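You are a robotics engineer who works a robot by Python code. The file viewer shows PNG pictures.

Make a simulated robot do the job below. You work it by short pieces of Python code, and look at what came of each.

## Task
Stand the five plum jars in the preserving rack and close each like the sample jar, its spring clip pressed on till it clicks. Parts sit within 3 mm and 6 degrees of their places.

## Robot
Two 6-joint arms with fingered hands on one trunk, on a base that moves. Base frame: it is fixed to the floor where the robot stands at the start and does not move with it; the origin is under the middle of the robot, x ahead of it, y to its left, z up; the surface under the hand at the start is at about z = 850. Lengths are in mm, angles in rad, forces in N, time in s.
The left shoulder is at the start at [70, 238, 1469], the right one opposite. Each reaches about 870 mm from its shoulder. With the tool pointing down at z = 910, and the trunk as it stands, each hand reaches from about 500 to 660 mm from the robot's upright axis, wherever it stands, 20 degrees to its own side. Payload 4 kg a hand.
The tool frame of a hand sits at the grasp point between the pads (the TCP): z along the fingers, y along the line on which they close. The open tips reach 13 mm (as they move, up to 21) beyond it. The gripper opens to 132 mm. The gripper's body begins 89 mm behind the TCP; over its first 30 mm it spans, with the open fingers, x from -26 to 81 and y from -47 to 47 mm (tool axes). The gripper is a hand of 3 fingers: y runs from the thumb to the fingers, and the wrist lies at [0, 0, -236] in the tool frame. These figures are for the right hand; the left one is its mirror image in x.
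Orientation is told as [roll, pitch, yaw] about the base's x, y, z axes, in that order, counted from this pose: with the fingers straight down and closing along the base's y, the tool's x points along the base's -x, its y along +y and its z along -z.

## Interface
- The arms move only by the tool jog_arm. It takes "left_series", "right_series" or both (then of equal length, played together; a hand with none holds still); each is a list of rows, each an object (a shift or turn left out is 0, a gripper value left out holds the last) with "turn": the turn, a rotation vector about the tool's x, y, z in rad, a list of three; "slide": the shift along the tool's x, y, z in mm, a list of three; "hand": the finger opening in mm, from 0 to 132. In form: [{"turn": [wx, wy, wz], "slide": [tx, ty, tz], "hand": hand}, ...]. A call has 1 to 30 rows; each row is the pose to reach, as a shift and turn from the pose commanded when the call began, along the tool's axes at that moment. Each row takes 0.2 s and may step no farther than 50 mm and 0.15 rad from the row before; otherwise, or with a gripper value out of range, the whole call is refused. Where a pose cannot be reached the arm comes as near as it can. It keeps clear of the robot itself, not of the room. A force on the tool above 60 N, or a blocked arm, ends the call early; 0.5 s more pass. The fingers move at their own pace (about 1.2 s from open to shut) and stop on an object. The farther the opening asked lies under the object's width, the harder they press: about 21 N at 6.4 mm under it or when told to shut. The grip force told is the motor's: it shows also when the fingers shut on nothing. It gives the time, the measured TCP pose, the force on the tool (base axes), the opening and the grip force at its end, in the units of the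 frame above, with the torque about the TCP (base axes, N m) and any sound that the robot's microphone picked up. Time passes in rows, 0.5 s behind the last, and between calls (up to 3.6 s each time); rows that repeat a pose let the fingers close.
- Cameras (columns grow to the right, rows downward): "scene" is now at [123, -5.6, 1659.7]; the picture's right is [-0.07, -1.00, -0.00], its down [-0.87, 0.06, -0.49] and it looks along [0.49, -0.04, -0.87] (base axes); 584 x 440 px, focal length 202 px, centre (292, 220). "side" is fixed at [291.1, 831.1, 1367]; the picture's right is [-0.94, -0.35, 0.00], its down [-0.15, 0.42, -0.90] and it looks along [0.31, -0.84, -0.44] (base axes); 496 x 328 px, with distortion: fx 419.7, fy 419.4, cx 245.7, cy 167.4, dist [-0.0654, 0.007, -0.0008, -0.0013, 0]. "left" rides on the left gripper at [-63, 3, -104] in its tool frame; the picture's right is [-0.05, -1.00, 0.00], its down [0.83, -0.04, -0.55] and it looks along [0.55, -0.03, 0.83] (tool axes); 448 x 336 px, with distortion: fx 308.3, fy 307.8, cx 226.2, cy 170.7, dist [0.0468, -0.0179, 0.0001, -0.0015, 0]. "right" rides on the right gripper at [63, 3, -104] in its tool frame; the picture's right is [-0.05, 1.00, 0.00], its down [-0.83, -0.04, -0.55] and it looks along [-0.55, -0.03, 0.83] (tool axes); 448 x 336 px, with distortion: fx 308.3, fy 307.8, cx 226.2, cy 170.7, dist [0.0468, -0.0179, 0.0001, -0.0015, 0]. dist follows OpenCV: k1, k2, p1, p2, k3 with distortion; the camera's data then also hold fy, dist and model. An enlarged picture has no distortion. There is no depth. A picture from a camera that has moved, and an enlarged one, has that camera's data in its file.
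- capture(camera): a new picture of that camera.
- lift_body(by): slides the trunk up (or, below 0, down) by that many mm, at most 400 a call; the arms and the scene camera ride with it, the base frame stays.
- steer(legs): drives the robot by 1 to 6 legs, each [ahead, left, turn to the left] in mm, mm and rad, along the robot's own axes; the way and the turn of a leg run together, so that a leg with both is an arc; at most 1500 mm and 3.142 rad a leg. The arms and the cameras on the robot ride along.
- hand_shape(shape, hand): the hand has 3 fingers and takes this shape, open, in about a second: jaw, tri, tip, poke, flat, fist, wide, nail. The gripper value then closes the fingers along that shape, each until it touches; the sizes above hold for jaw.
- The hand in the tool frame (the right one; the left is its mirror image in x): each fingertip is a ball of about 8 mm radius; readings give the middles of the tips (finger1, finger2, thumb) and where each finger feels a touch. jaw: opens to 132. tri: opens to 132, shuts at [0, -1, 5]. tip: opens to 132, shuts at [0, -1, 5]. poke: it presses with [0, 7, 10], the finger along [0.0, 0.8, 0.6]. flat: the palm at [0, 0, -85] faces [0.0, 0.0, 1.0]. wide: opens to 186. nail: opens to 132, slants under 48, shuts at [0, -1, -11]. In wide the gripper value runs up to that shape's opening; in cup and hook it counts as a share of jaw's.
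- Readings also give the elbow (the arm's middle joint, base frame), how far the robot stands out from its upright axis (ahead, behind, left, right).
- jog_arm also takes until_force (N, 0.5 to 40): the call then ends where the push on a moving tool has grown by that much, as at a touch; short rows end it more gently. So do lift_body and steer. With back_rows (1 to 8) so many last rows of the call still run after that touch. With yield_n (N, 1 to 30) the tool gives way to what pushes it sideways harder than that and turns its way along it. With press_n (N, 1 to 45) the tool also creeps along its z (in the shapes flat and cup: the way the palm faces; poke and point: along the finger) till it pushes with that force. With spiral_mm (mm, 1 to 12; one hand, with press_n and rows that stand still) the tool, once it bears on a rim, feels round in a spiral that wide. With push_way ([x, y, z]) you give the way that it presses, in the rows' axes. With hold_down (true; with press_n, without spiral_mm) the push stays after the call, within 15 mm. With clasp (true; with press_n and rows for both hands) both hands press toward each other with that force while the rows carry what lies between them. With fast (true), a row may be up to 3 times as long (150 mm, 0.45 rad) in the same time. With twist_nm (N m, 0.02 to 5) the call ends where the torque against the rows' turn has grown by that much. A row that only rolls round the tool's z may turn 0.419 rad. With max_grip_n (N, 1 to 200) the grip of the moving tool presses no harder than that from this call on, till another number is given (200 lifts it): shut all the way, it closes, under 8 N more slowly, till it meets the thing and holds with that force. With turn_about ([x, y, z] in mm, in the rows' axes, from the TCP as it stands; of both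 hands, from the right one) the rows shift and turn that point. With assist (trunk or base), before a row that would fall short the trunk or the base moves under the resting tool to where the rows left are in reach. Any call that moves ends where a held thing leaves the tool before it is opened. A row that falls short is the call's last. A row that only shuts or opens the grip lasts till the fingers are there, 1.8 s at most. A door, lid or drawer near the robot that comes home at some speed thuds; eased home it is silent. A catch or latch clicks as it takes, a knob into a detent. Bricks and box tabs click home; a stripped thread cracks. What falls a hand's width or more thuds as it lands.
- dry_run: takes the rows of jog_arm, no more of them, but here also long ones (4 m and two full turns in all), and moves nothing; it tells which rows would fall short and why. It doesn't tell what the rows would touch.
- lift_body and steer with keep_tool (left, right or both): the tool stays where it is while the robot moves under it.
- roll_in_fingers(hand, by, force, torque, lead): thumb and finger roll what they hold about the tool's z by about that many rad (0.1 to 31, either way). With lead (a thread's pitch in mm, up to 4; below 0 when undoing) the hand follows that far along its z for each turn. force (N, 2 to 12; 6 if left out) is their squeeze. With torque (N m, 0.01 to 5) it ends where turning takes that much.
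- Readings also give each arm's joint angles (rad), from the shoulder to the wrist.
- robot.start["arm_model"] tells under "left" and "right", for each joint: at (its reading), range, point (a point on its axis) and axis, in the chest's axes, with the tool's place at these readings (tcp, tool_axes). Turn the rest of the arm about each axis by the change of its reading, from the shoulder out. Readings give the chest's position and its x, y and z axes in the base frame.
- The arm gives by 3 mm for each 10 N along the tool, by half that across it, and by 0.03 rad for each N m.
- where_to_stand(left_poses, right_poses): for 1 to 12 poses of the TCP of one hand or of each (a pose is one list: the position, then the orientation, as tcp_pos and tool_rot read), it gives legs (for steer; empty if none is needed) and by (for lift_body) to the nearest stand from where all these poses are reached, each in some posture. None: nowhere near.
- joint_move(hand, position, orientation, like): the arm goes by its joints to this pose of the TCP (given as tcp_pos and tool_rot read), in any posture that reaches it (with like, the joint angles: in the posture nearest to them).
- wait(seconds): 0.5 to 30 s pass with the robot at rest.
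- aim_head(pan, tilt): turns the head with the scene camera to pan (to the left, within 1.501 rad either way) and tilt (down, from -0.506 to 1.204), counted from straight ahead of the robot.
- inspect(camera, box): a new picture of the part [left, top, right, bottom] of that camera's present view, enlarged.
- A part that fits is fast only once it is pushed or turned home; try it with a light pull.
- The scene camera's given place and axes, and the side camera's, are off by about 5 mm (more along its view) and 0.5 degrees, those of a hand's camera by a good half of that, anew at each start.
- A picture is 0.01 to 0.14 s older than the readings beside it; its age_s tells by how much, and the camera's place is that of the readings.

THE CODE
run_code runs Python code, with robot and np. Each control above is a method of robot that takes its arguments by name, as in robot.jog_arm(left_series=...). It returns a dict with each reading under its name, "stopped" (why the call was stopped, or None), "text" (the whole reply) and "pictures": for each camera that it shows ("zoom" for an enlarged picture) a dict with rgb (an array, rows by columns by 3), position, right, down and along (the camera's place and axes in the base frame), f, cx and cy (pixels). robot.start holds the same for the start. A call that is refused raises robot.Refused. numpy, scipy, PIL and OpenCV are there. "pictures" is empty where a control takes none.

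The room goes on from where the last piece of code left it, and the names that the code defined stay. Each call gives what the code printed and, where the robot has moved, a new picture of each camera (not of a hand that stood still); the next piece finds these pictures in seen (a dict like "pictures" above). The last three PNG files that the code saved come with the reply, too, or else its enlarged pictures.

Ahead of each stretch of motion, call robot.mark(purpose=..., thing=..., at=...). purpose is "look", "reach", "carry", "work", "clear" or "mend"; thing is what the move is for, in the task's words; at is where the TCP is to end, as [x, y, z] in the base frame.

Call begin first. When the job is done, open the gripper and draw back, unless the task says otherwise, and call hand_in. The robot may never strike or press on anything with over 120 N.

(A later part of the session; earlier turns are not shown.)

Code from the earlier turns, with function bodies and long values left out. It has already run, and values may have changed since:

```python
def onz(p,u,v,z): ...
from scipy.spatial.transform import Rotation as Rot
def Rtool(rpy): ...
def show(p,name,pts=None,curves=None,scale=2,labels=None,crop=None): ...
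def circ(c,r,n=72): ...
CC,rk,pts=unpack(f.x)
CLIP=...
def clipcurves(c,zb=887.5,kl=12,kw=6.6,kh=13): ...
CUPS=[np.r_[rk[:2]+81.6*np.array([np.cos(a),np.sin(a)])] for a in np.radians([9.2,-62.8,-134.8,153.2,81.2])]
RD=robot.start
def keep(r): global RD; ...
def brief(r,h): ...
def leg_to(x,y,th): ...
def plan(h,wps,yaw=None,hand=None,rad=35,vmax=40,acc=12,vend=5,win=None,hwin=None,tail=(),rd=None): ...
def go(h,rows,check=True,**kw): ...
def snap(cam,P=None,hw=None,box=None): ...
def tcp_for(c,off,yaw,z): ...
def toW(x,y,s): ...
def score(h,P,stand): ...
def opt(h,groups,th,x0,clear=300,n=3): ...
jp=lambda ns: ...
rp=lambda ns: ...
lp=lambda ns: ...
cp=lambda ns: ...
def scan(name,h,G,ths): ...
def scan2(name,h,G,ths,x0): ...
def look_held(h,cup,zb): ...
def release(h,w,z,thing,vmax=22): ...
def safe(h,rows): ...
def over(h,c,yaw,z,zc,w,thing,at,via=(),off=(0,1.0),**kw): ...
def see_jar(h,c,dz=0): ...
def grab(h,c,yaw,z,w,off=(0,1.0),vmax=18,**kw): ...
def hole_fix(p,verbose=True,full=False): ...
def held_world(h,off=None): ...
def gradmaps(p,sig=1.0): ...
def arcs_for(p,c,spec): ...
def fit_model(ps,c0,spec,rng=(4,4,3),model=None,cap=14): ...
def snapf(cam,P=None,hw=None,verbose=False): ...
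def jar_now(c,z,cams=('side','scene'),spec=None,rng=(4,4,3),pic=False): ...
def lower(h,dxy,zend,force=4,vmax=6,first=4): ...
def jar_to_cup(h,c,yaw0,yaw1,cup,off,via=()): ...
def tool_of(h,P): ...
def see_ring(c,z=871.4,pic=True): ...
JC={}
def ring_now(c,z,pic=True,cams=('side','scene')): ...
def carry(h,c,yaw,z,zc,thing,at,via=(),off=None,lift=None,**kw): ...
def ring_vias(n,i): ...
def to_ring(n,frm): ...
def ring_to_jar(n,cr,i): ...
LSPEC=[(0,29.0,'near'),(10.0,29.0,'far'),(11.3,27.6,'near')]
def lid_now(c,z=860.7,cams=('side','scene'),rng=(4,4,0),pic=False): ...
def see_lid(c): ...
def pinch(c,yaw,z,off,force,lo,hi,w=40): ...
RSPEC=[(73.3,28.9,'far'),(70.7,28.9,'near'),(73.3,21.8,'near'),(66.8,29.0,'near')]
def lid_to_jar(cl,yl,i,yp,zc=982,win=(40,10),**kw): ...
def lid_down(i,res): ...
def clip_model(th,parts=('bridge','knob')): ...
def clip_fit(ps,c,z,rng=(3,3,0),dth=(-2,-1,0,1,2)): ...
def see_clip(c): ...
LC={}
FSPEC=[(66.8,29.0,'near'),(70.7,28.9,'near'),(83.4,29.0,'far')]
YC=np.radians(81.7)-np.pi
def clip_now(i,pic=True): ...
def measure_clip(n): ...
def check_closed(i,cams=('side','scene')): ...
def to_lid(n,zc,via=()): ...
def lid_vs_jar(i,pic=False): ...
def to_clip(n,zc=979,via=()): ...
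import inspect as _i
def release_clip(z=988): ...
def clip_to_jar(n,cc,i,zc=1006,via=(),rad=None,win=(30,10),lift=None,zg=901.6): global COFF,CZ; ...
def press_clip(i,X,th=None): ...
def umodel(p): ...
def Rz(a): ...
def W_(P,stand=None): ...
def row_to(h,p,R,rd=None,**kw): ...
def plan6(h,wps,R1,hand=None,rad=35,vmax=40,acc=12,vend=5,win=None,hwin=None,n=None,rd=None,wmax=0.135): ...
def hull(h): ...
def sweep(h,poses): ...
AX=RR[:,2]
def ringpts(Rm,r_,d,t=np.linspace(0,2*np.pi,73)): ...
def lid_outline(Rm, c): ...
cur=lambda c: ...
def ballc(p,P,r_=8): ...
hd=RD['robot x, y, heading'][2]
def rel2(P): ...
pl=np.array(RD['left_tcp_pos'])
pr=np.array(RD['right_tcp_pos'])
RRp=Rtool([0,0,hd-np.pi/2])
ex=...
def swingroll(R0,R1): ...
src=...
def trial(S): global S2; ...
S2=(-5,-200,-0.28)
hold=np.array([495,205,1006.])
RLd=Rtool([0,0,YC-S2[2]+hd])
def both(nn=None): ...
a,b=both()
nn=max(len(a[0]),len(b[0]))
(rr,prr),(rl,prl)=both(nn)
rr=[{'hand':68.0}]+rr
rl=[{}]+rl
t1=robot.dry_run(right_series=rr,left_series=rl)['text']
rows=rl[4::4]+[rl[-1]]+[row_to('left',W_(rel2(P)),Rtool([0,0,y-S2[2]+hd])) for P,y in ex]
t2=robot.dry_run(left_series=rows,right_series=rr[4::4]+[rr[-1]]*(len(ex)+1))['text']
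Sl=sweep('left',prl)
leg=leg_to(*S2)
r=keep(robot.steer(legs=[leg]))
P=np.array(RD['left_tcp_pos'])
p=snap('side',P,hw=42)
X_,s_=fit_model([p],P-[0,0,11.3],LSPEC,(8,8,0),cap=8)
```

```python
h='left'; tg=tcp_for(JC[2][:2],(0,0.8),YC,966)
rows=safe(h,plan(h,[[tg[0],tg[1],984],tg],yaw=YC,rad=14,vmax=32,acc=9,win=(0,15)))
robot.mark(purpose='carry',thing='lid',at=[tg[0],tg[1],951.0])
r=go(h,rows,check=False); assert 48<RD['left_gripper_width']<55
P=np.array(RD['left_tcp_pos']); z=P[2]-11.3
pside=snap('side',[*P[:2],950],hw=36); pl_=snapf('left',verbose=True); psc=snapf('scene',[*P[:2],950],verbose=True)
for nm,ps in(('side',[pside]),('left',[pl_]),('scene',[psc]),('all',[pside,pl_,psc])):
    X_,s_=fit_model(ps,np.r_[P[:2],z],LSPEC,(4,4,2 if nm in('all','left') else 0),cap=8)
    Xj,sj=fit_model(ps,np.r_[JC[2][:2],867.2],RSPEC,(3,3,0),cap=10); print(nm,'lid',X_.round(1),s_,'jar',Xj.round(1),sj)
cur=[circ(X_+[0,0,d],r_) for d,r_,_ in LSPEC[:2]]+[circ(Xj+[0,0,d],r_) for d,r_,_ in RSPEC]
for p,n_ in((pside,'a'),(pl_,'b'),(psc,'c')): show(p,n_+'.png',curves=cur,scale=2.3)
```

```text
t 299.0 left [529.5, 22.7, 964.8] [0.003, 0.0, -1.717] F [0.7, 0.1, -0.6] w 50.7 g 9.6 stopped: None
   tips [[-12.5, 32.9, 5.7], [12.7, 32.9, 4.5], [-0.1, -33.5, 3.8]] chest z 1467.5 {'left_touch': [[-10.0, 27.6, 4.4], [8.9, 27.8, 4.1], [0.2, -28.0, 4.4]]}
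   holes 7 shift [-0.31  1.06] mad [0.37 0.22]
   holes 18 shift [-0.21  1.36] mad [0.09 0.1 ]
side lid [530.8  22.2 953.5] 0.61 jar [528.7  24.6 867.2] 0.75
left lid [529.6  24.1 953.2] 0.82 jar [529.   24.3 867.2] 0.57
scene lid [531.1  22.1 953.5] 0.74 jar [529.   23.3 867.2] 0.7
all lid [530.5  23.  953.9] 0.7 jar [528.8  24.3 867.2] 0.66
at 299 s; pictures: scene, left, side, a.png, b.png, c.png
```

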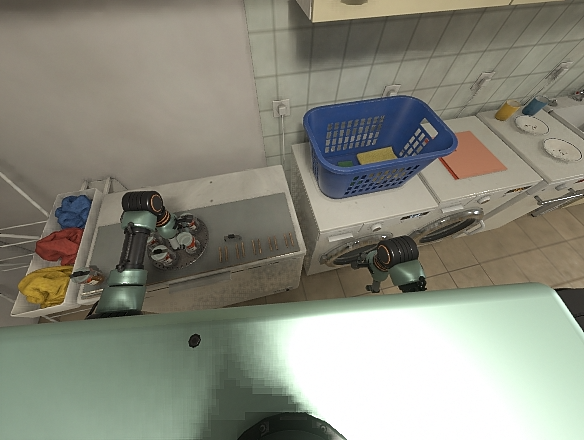

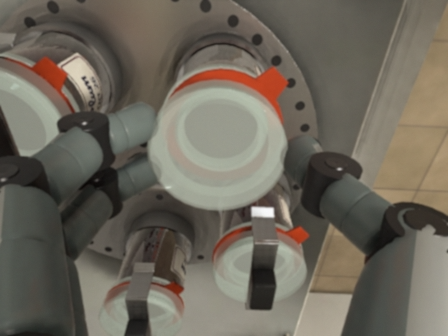

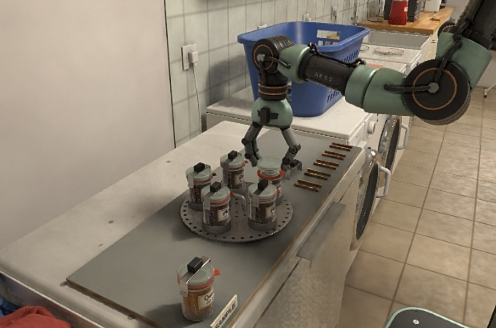

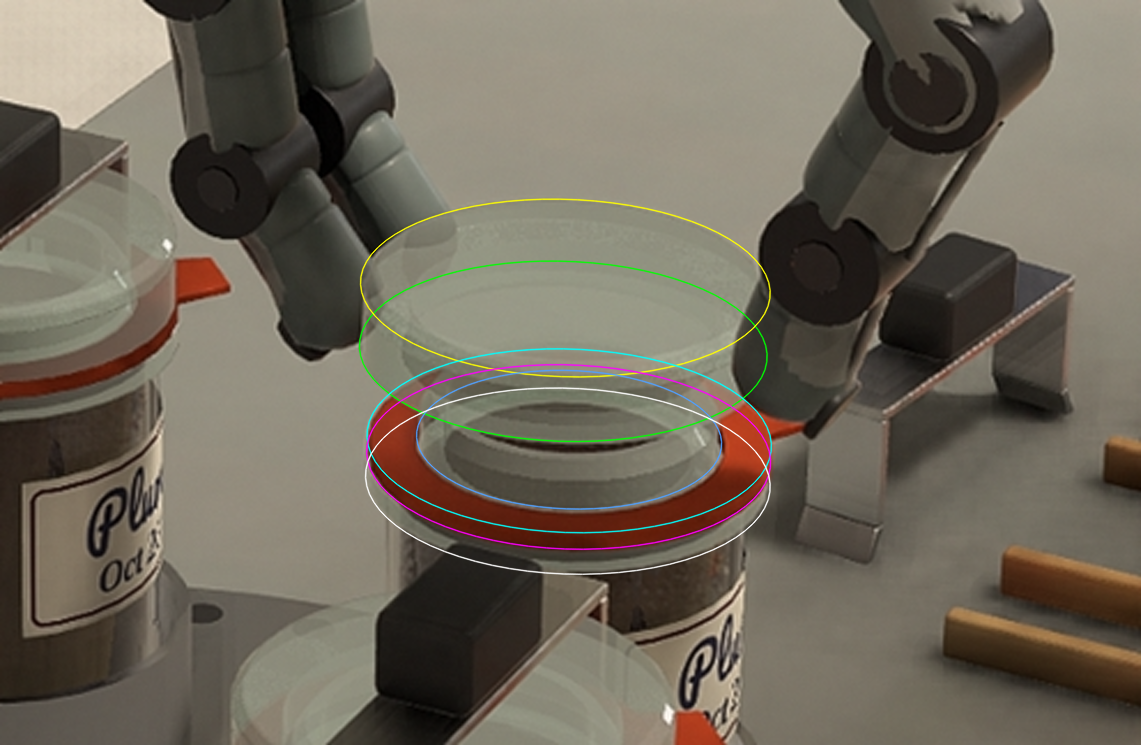

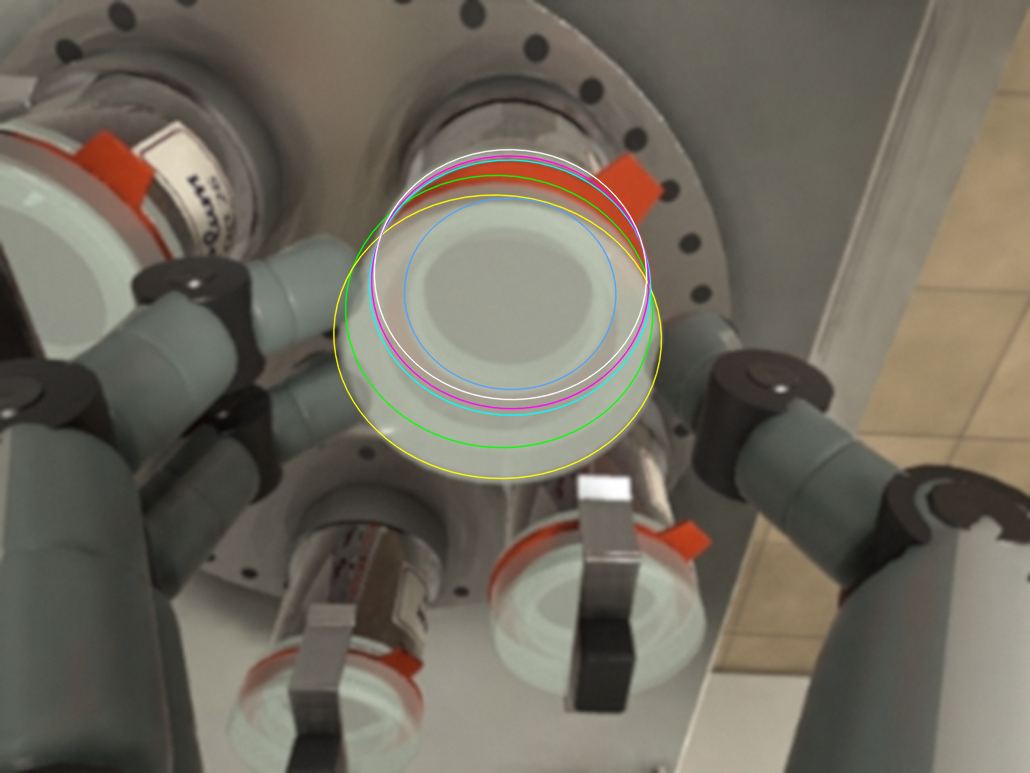

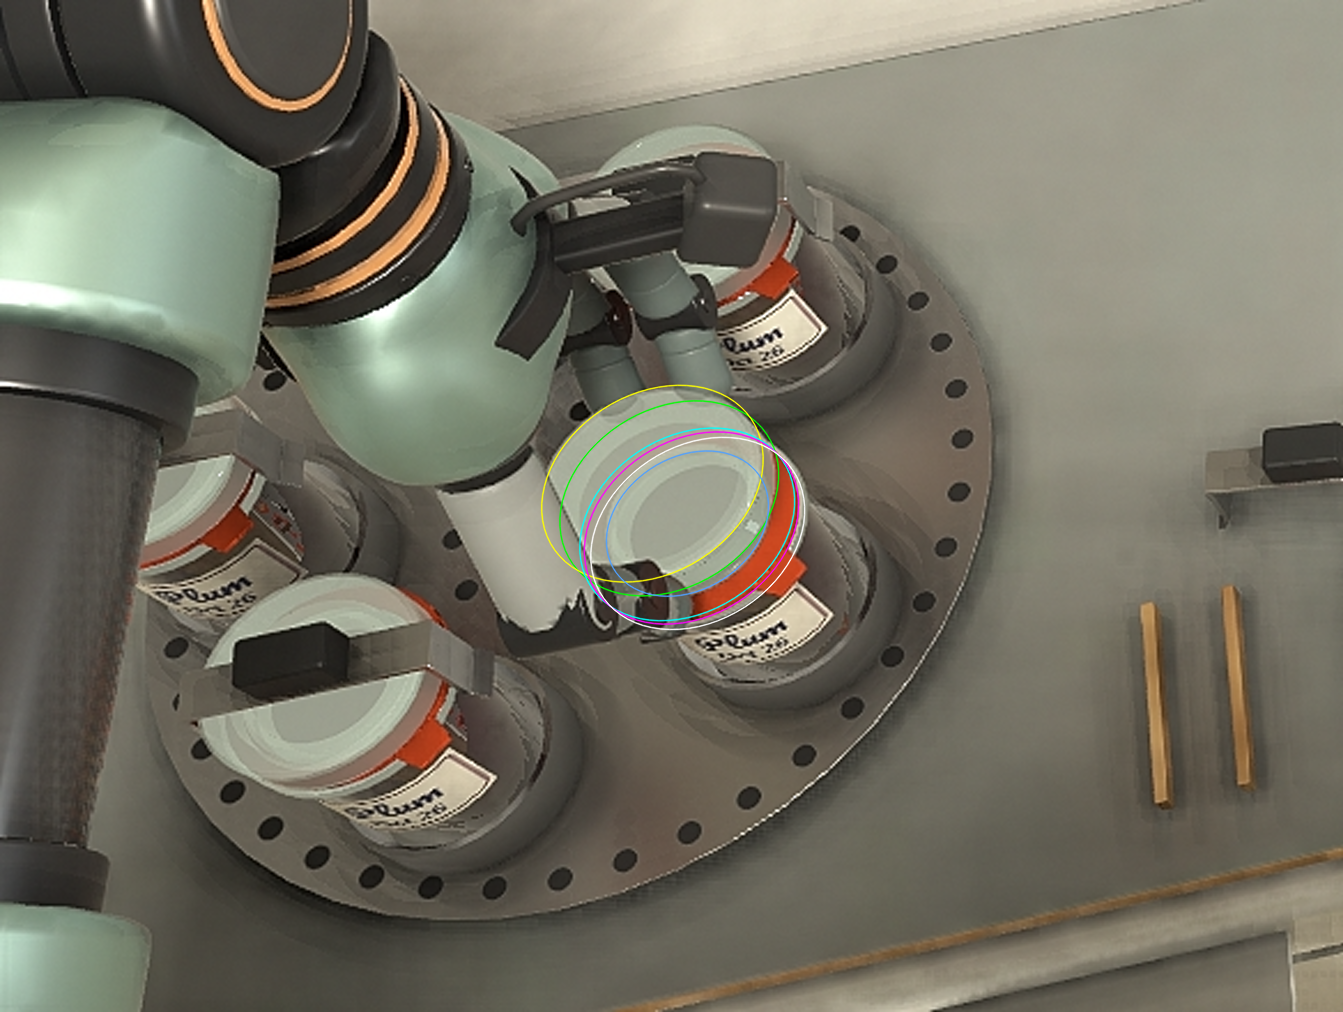

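```python
r=lower('left',np.array([-1.4,0.9]),946.5,force=3,vmax=4,first=2.5)
pside=snap('side',[*JC[2][:2],942],hw=36); pl_=snapf('left',verbose=True); psc=snapf('scene',[*JC[2][:2],942],verbose=True)
X_,s_=fit_model([pside,pl_,psc],np.r_[JC[2][:2],940],LSPEC,(3,3,2),cap=8); print(X_.round(1),s_)
show(pside,'a.png',scale=2.4); show(psc,'c.png',scale=3.5,crop=(600,350,1500,1150))
```

```text
t 300.7 left [528.2, 23.7, 950.9] [0.001, 0.0, -1.717] F [-1.0, 0.1, 1.5] w 50.3 g 10.8 stopped: stopped in row 5 (left hand): the force on the tool changed by as much as was asked; the commanded pose now lies on the row's line, as far along as the tool got
   tips [[-12.5, 32.9, 5.7], [12.7, 32.9, 4.5], [-0.1, -33.5, 3.8]] chest z 1467.4 {'left_touch': [[-9.7, 27.9, 4.1], [8.6, 28.0, 3.6], [-0.4, -28.1, 3.9]]}
   holes 6 shift [0.07 0.79] mad [0.25 0.31]
   holes 17 shift [-0.16  1.3 ] mad [0.04 0.11]
[529.2  25.1 938.2] 0.75
at 301 s; pictures: scene, left, side, a.png, c.png
```

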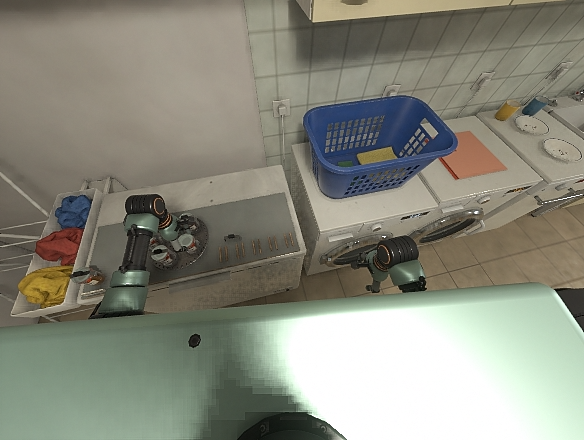

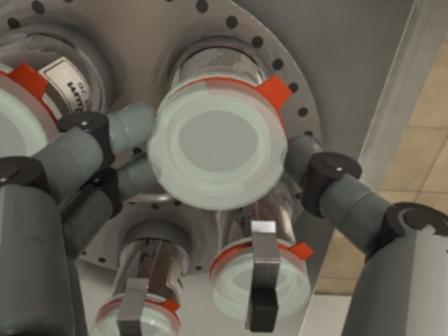

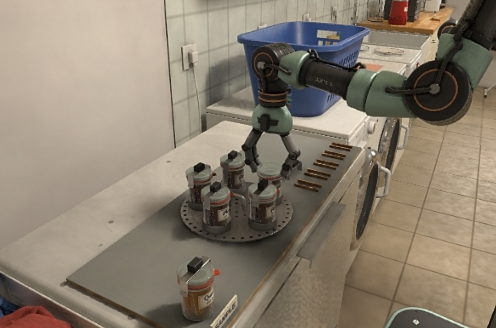

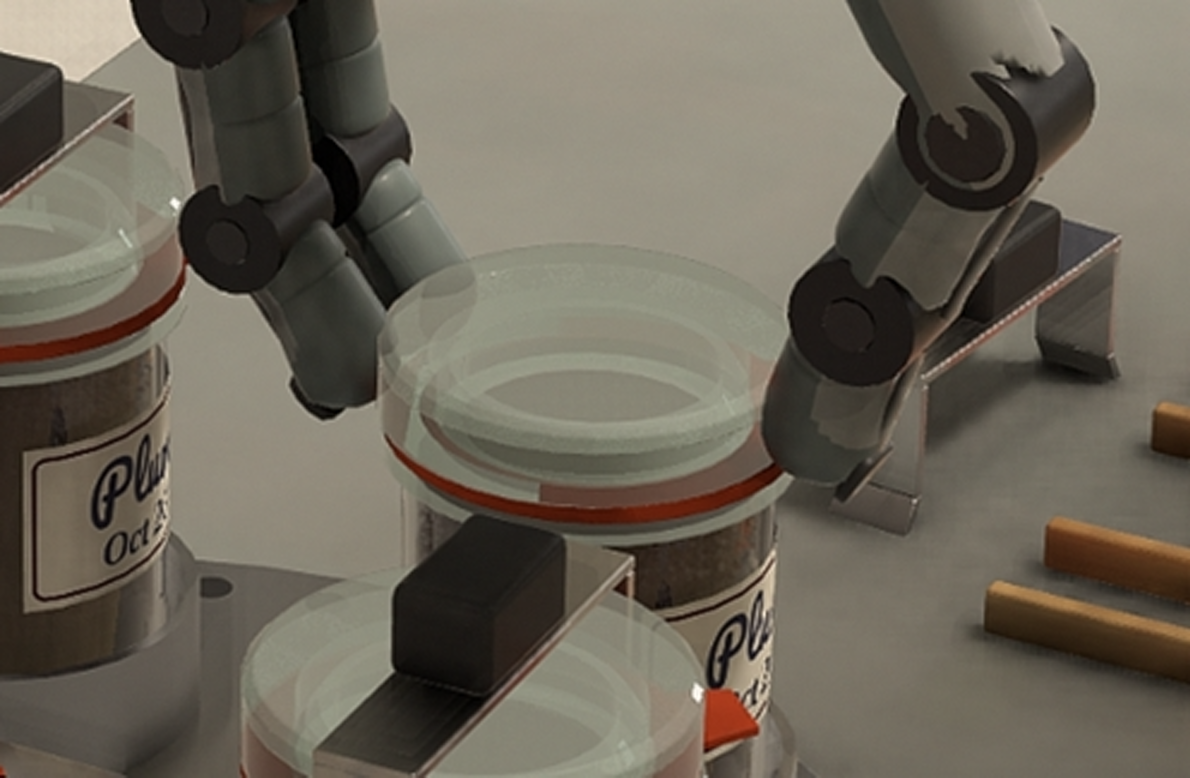

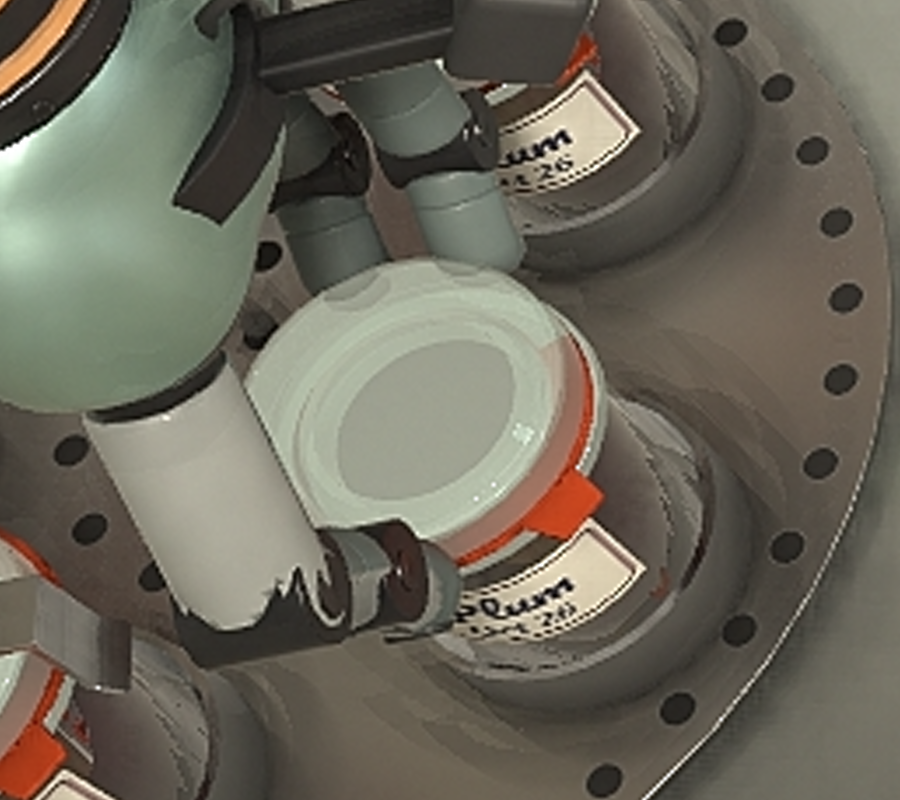

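```python
h='left'
release(h,64,977,'lid')
yc=CLIP['C2'][2]-np.pi
over(h,CLIP['C2'][:2],yc,921,966,28,'spring clip',901.6,off=(0,0),rad=40,win=(0,25),via=[[522,-40,977]],hwin=(30,25))
p=snap('left'); Xc,thc,s=clip_fit([p],CLIP['C2'],887.5,(5,5,0),dth=(-3,-1.5,0,1.5,3)); cc=np.r_[Xc[:2],thc]
print('clip by hand cam',Xc.round(1),np.degrees(thc).round(1),s,'tool',tool_of(h,Xc).round(1),'was',CLIP['C2'][:2].round(1))
show(p,'b.png',curves=clipcurves([*Xc[:2],thc]),scale=2.4)
ps=[snap('side',[*JC[2][:2],940]),snapf('scene',[*JC[2][:2],940],verbose=True)]
LC[2],s_=fit_model(ps,np.r_[JC[2][:2],867.2],FSPEC,(3,3,1)); print(LC[2].round(1),s_,JC[2].round(1))
show(ps[0],'a.png',scale=2.4); show(ps[1],'c.png',curves=[circ(LC[2]+[0,0,d],r_) for d,r_,_ in FSPEC],scale=2.3)
```

```text
t 302.7 left [527.0, 23.9, 976.4] [0.004, 0.0, -1.717] F [-0.1, 0.7, 0.2] w 63.3 g 0.1 stopped: None
   tips [[-12.3, 39.8, 4.8], [12.2, 39.4, 4.8], [0.1, -40.4, 3.8]] chest z 1467.5 {}
t 304.9 left [513.1, -133.7, 922.0] [-0.006, -0.002, -1.826] F [0.5, 0.2, -1.2] w 27.6 g 0.0 stopped: None
   tips [[-12.0, 20.4, 3.2], [12.1, 20.3, 3.7], [0.1, -20.4, 2.6]] chest z 1468.6 {}
   aimed [ 512.  -134.7  921. ] 9 rows
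clip by hand cam [ 507.9 -138.6  887.5] 75.1 0.43 tool [-6.  -3.6 34.5] was [ 512.  -134.7]
   holes 16 shift [-0.25  1.38] mad [0.11 0.11]
[529.   24.5 867.3] 0.76 [529.   22.9 867.6]
at 305 s; pictures: scene, left, side, b.png, a.png, c.png
```

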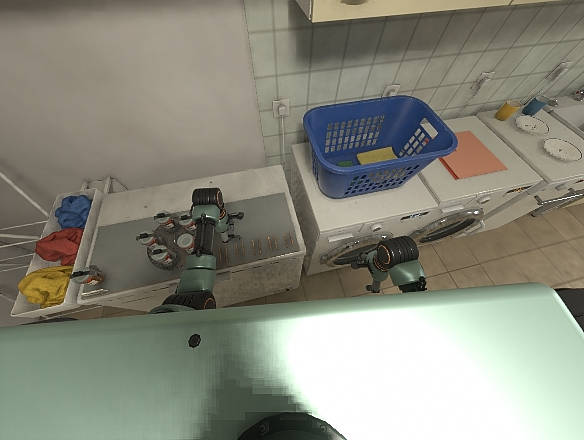

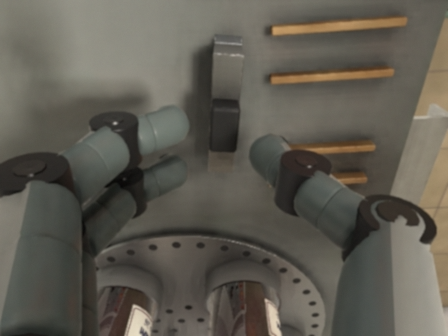

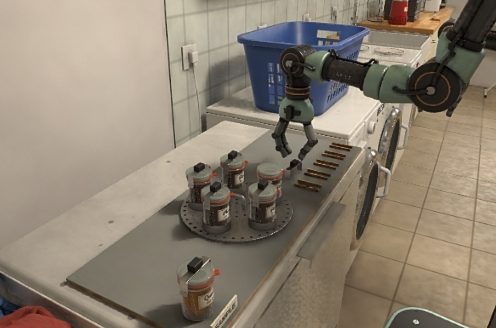

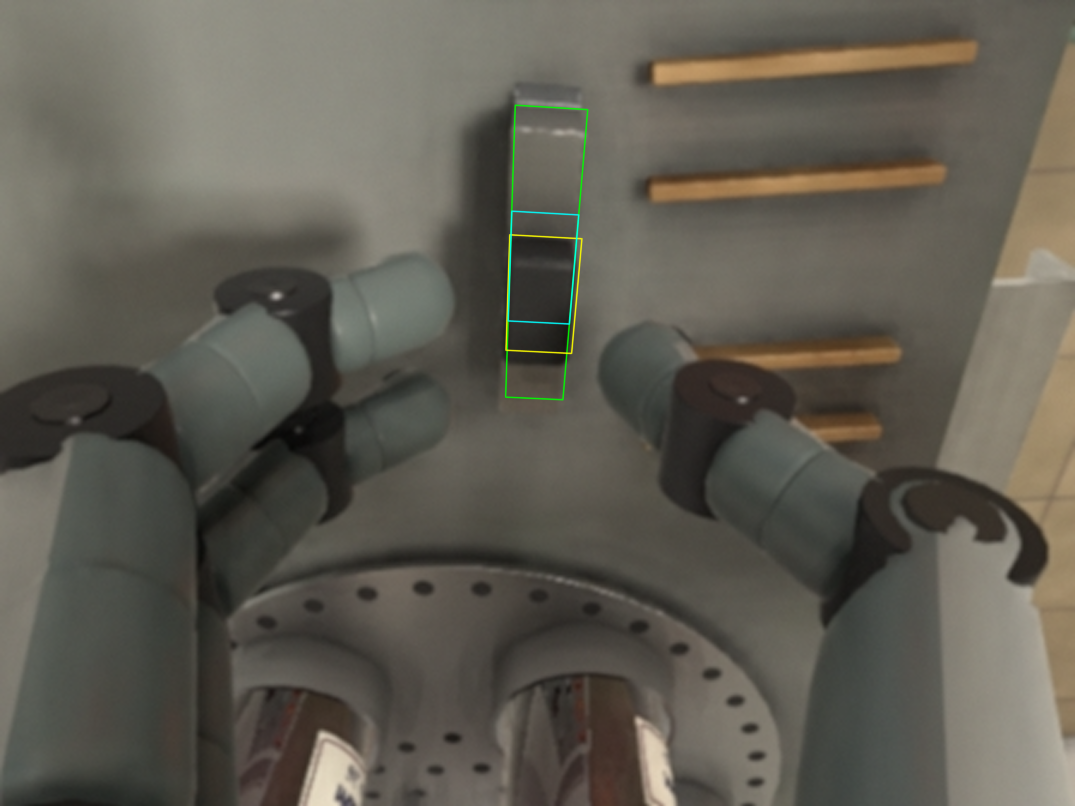

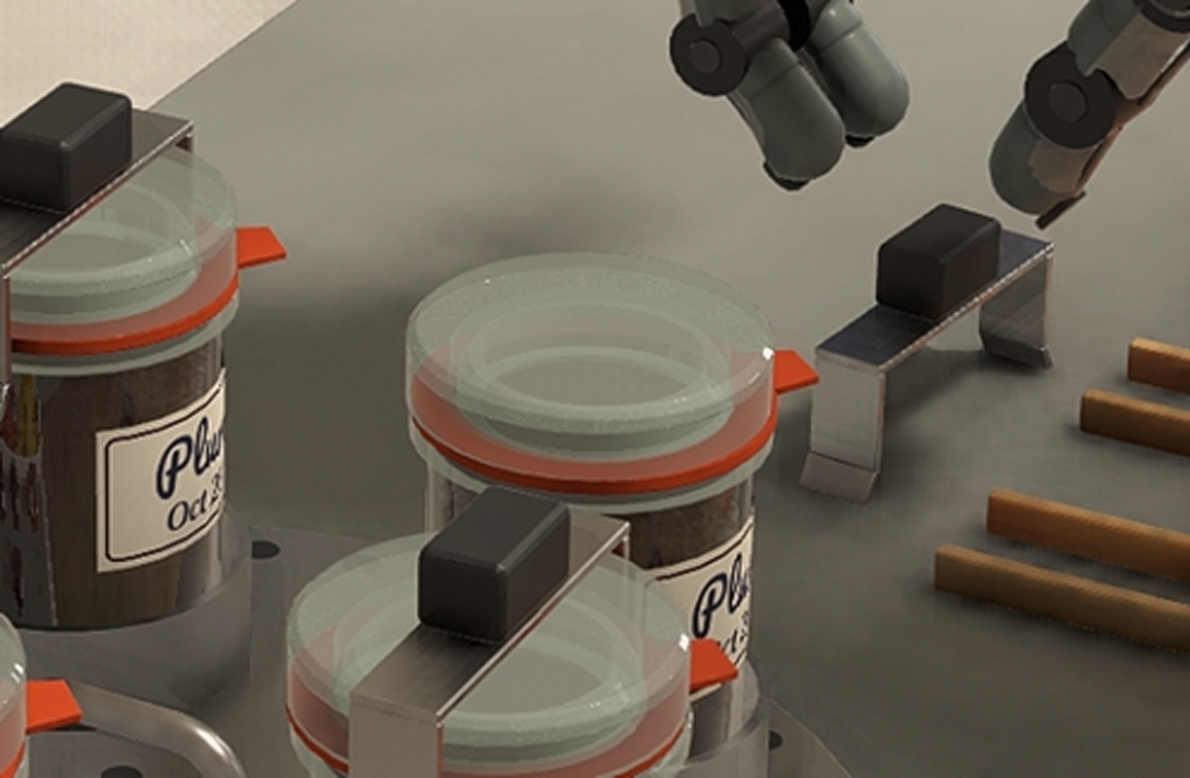

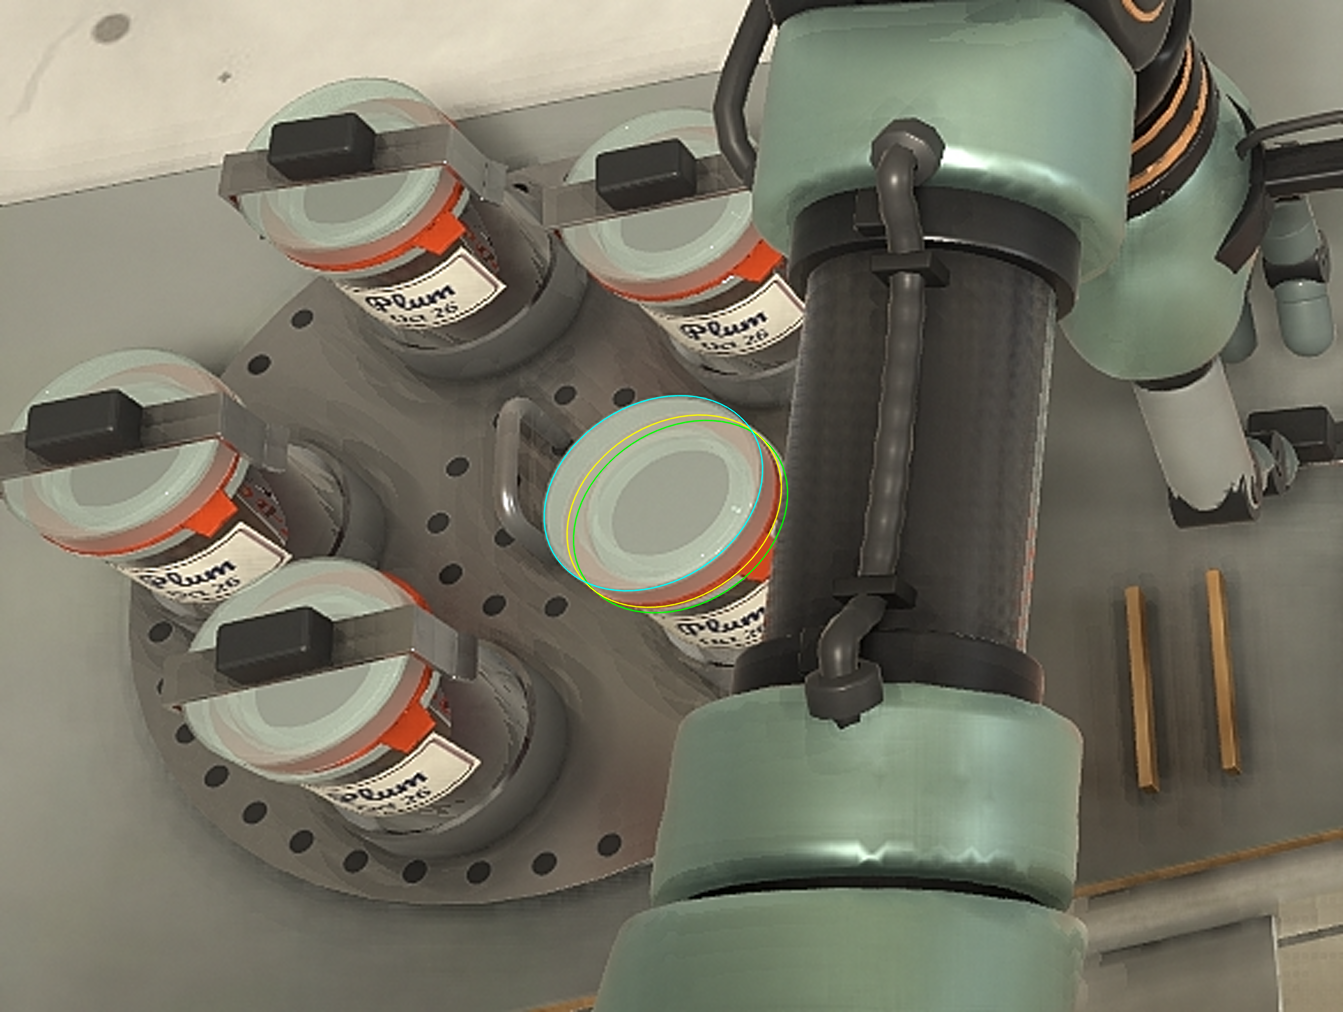

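```python
p=snap('left'); 
e1=onz(p,(551+.5)/2.4-.5,(131+.5)/2.4-.5,887.5); e2=onz(p,(532+.5)/2.4-.5,(411+.5)/2.4-.5,887.5); print('ends',e1.round(1),e2.round(1),((e1+e2)/2).round(1),np.linalg.norm(e1-e2).round(1))
ps=[snap('side',[510,-135,885]),p]
c0=np.r_[((e1+e2)/2)[:2],CLIP['C2'][2]]
Xs,ths,s=clip_fit(ps[:1],CLIP['C2'],887.5,(4,4,0),dth=(-1.5,0,1.5)); print('side',Xs.round(1),np.degrees(ths).round(1),s)
Xc,thc,s=clip_fit([p],c0,887.5,(1.5,1.5,0),dth=(-1.5,0,1.5)); print('hand',Xc.round(1),np.degrees(thc).round(1),s,tool_of('left',Xc).round(1)); cc=np.r_[Xc[:2],thc]
pz=snap('left',Xc,hw=75); show(pz,'b.png',curves=clipcurves([*Xc[:2],thc]),scale=2.4); show(ps[0],'a.png',curves=clipcurves([*Xs[:2],ths]),scale=2.4)
print(hole_fix(p))
```

```text
ends [ 500.6 -164.9  887.5] [ 517.1 -104.7  887.5] [ 508.9 -134.8  887.5] 62.5
side [ 512.  -135.2  887.5] 75.1 0.74
hand [ 509.  -135.1  887.5] 75.1 0.41 [-2.3 -3.4 34.5]
   holes 11 shift [2.25 2.37] mad [0.49 0.42]
[2.24638636 2.37189952]
at 305 s; pictures: b.png, a.png
```

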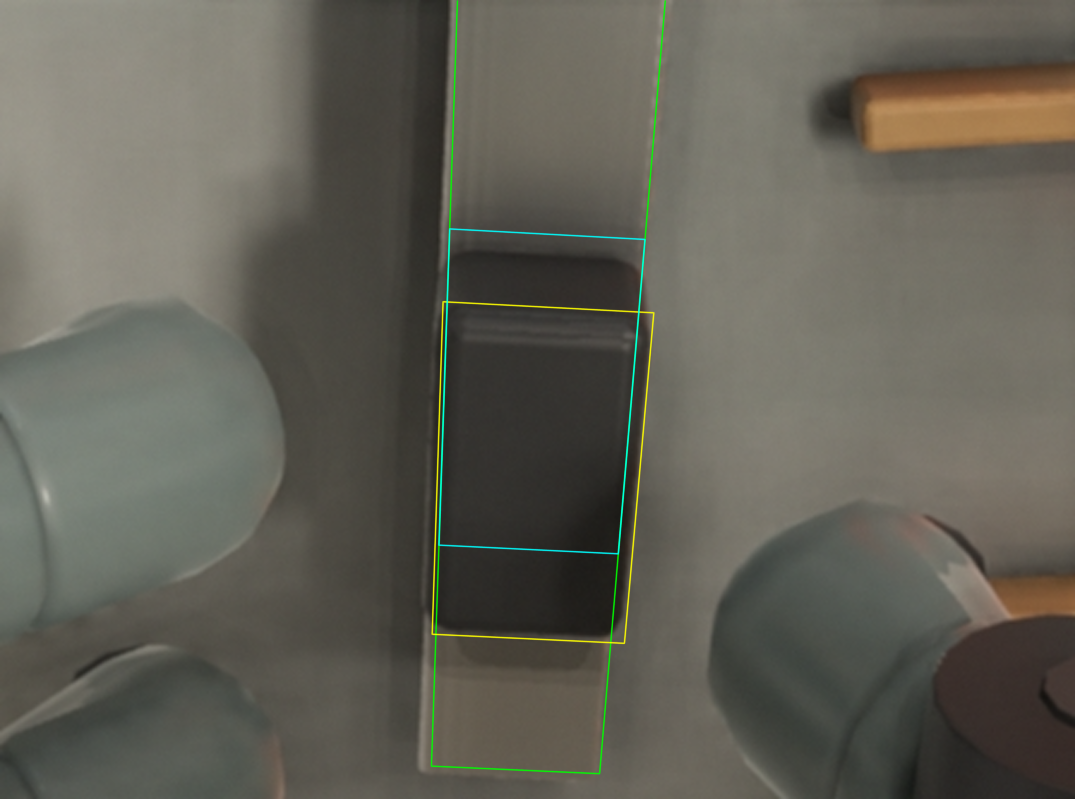

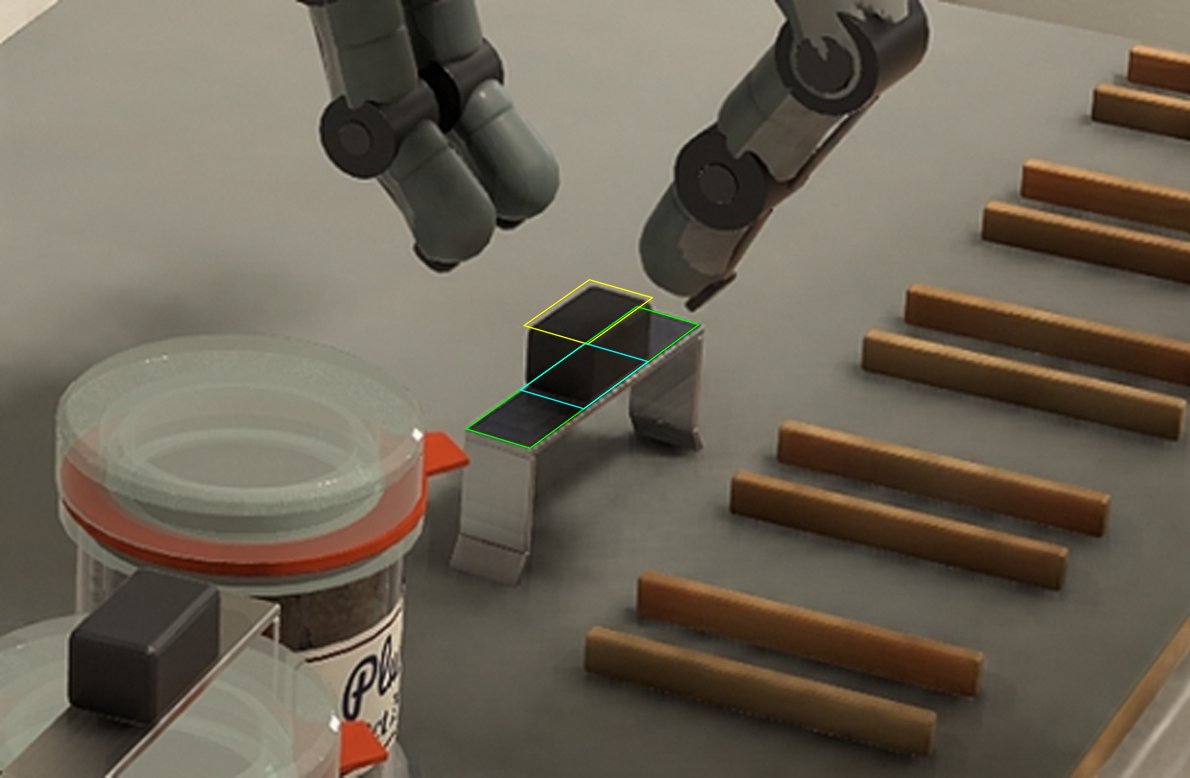

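```python
h='left'
raw=robot.capture(camera='left')['pictures']['left']; Rn=Rtool(RD['left_tool_rot']); print('tcp implied by picture',(raw['position']-Rn@np.array([-63,3,-104.])).round(1),RD['left_tcp_pos'])
zg=901.6; yc=CLIP['C2'][2]-np.pi
grab(h,[509.5,-134.9],yc,zg,0,off=(0,0.3),vmax=6,until_force=2.5,max_grip_n=200)
if RD['stopped']:
    assert RD['left_tcp_pos'][2]<zg+2.5
    go(h,[{'hand':0}],check=False,max_grip_n=200)
assert 3<RD['left_gripper_width']<14 and all(t is not None for t in RD['left_touch'])
T=np.array(RD['left_fingertips']); COFF=(0,(T[:2,1].mean()+T[2,1])/2*0.7); CZ=zg-887.5-0.7
carry(h,LC[2][:2]-[0,1.0],YC,998,1005,'spring clip',966.5,off=COFF,rad=[50,8],vmax=34,acc=9,win=(30,10),lift=1005)
assert 3<RD['left_gripper_width']<14
z=RD['left_tcp_pos'][2]; P=held_world(h,COFF); c=[P[0],P[1]+1,RD['left_tool_rot'][2]+np.pi]
ps=[snapf('side',[*P[:2],965]),snapf('scene',[*P[:2],965],verbose=True),snapf('left',verbose=True)]
X,th,s=clip_fit(ps,c,z-CZ,(4,4,3),dth=(-4,-3,-2,-1,0,1,2)); print('clip',X.round(1),np.degrees(th).round(1),s,'readings',P.round(1),'lid',LC[2].round(1))
cur=clipcurves([*X[:2],th],X[2])+[circ([*LC[2][:2],950.6],29)]
show(ps[0],'a.png',curves=cur,scale=2.4); show(ps[1],'c.png',curves=cur,scale=3.5,crop=(600,350,1500,1150)); show(ps[2],'b.png',curves=cur,scale=2.4)
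```

```text
tcp implied by picture [ 510.7 -133.9  921.6] [513.1, -133.7, 922.0]
t 307.6 left [508.9, -135.1, 899.6] [0.003, -0.003, -1.834] F [0.3, 0.6, 0.2] w 9.7 g 21.2 stopped: None
   tips [[-12.7, 13.6, 5.1], [12.9, 13.6, 5.1], [0.4, -11.9, 2.9]] chest z 1468.6 {'left_touch': [[-10.9, 7.6, 5.7], [10.5, 6.5, 5.4], [0.0, -7.5, 3.5]]}
   aimed [ 509.2 -134.8  901.6]
t 310.5 left [528.5, 24.5, 999.9] [0.001, -0.002, -1.721] F [0.7, 0.5, -1.0] w 9.7 g 21.3 stopped: None
   tips [[-12.7, 13.6, 5.1], [11.6, 12.2, 4.3], [0.4, -11.9, 2.9]] chest z 1467.3 {'left_touch': [[-11.1, 7.2, 5.2], [10.5, 7.0, 4.9], [0.1, -6.6, 4.5]]}
   aimed [528.4  23.6 998. ] 12 rows
   holes 20 shift [-0.28  1.38] mad [0.1  0.13]
   holes 8 shift [0.39 0.09] mad [0.06 0.11]
clip [529.3  25.9 988.4] 81.4 0.45 readings [529.1  24.4 995.9] lid [529.   24.5 867.3]
at 310 s; pictures: scene, left, side, a.png, c.png, b.png
```

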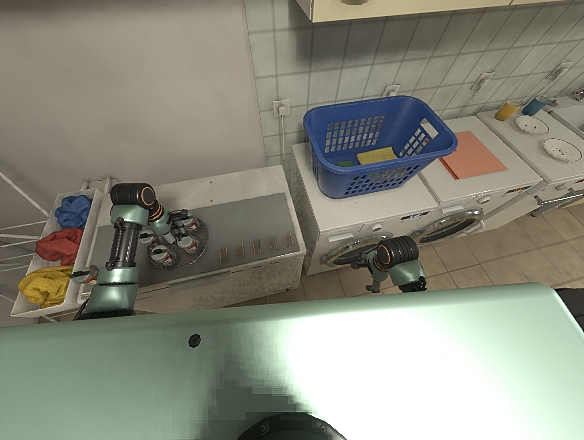

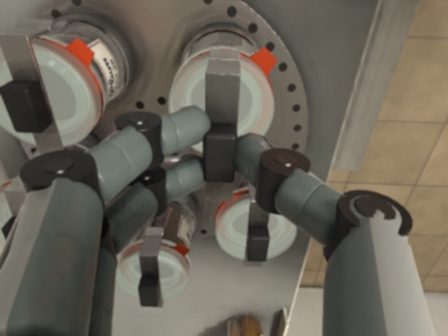

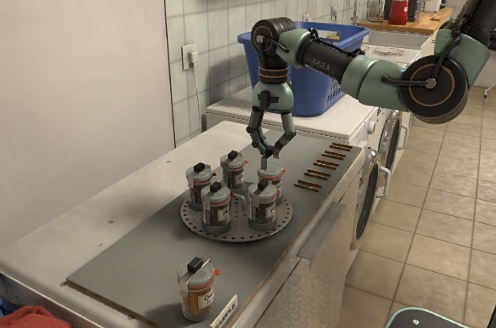

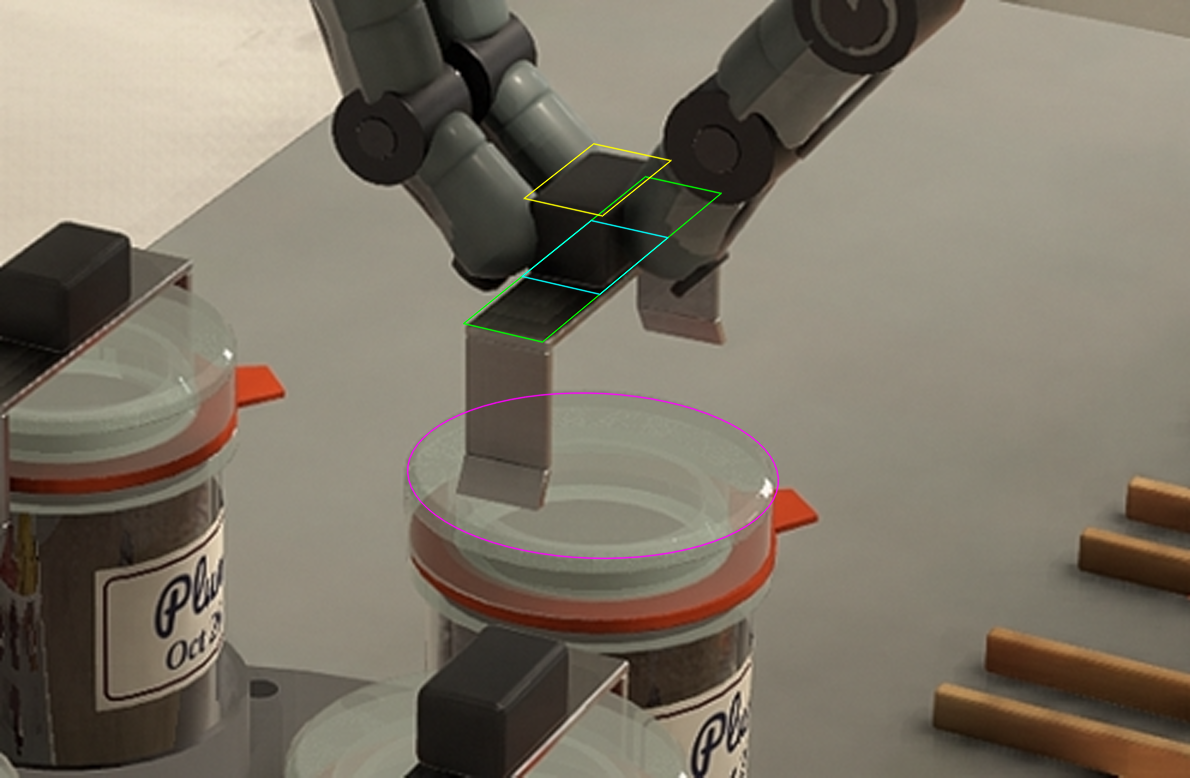

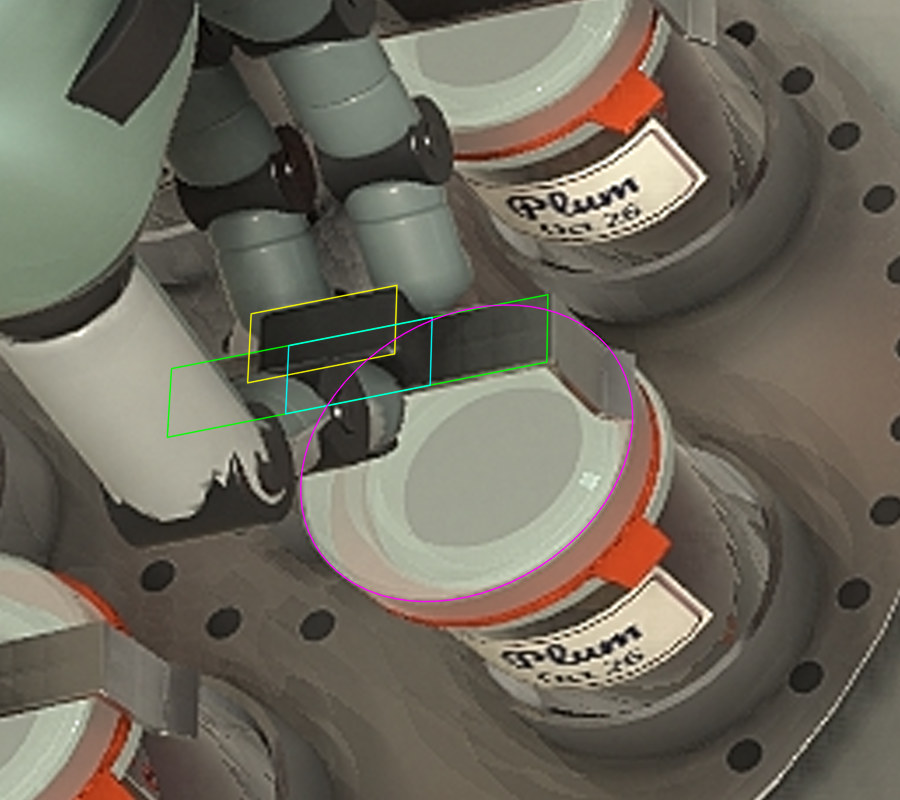

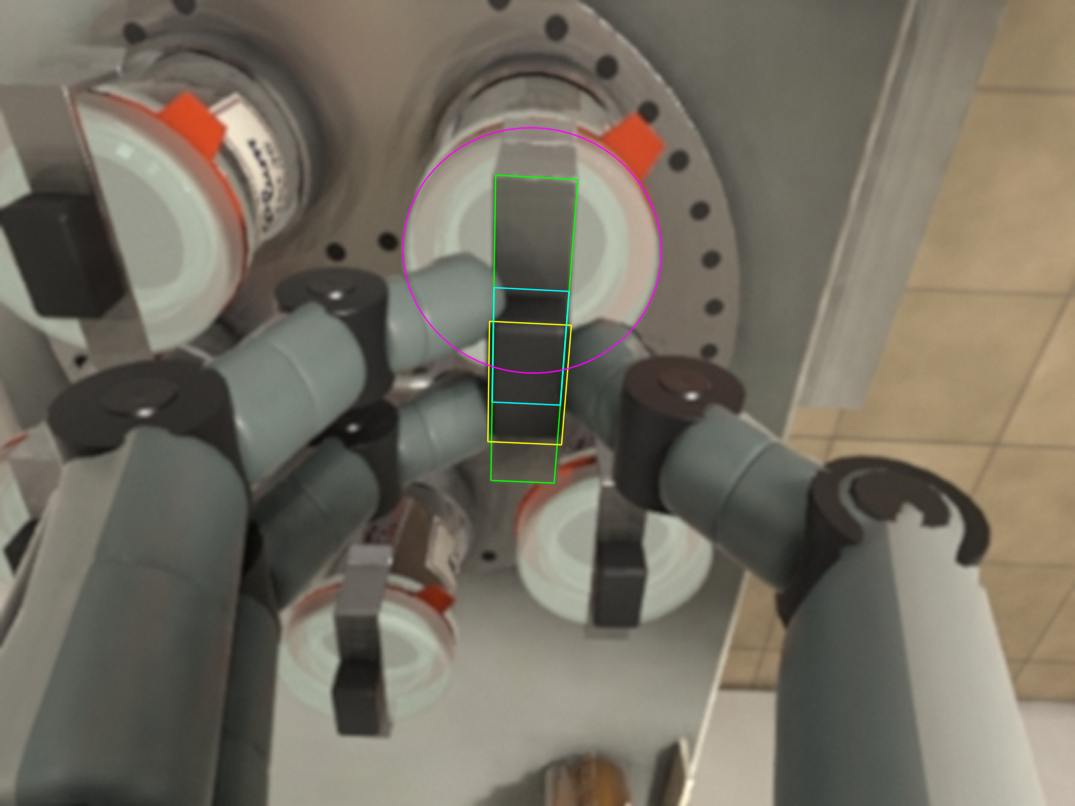

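```python
h='left'; p0=np.array(RD['left_tcp_pos']); d=(LC[2][:2]-X[:2])*[1,0.85]; seat=p0[2]-(X[2]-954.0); tg=p0[:2]+d
rows=safe(h,plan(h,[[tg[0],tg[1],p0[2]-2.5],[tg[0],tg[1],seat-7.5]],rad=2,vmax=4,acc=5))
robot.mark(purpose='work',thing='spring clip',at=[float(tg[0]),float(tg[1]),float(seat)])
r=go(h,rows,check=False,until_force=22); print('   heard:',r.get('heard'),'seat',round(seat,1))
p=snap('side',[*JC[2][:2],945]); show(p,'a.png',scale=2.4)
```

```text
t 313.0 left [528.6, 21.6, 964.9] [0.009, 0.003, -1.717] F [-0.7, 2.1, 17.1] w 10.2 g 21.2 stopped: None
   tips [[-12.5, 11.8, 5.0], [11.6, 12.2, 4.3], [0.1, -12.4, 2.5]] chest z 1470.1 {'left_touch': [[-11.1, 8.4, 7.2], [11.1, 7.6, 7.6], [0.1, -8.4, 6.8]], 'heard': 'snap'}
   heard: snap seat 965.5
at 313 s; pictures: scene, left, side, a.png
```

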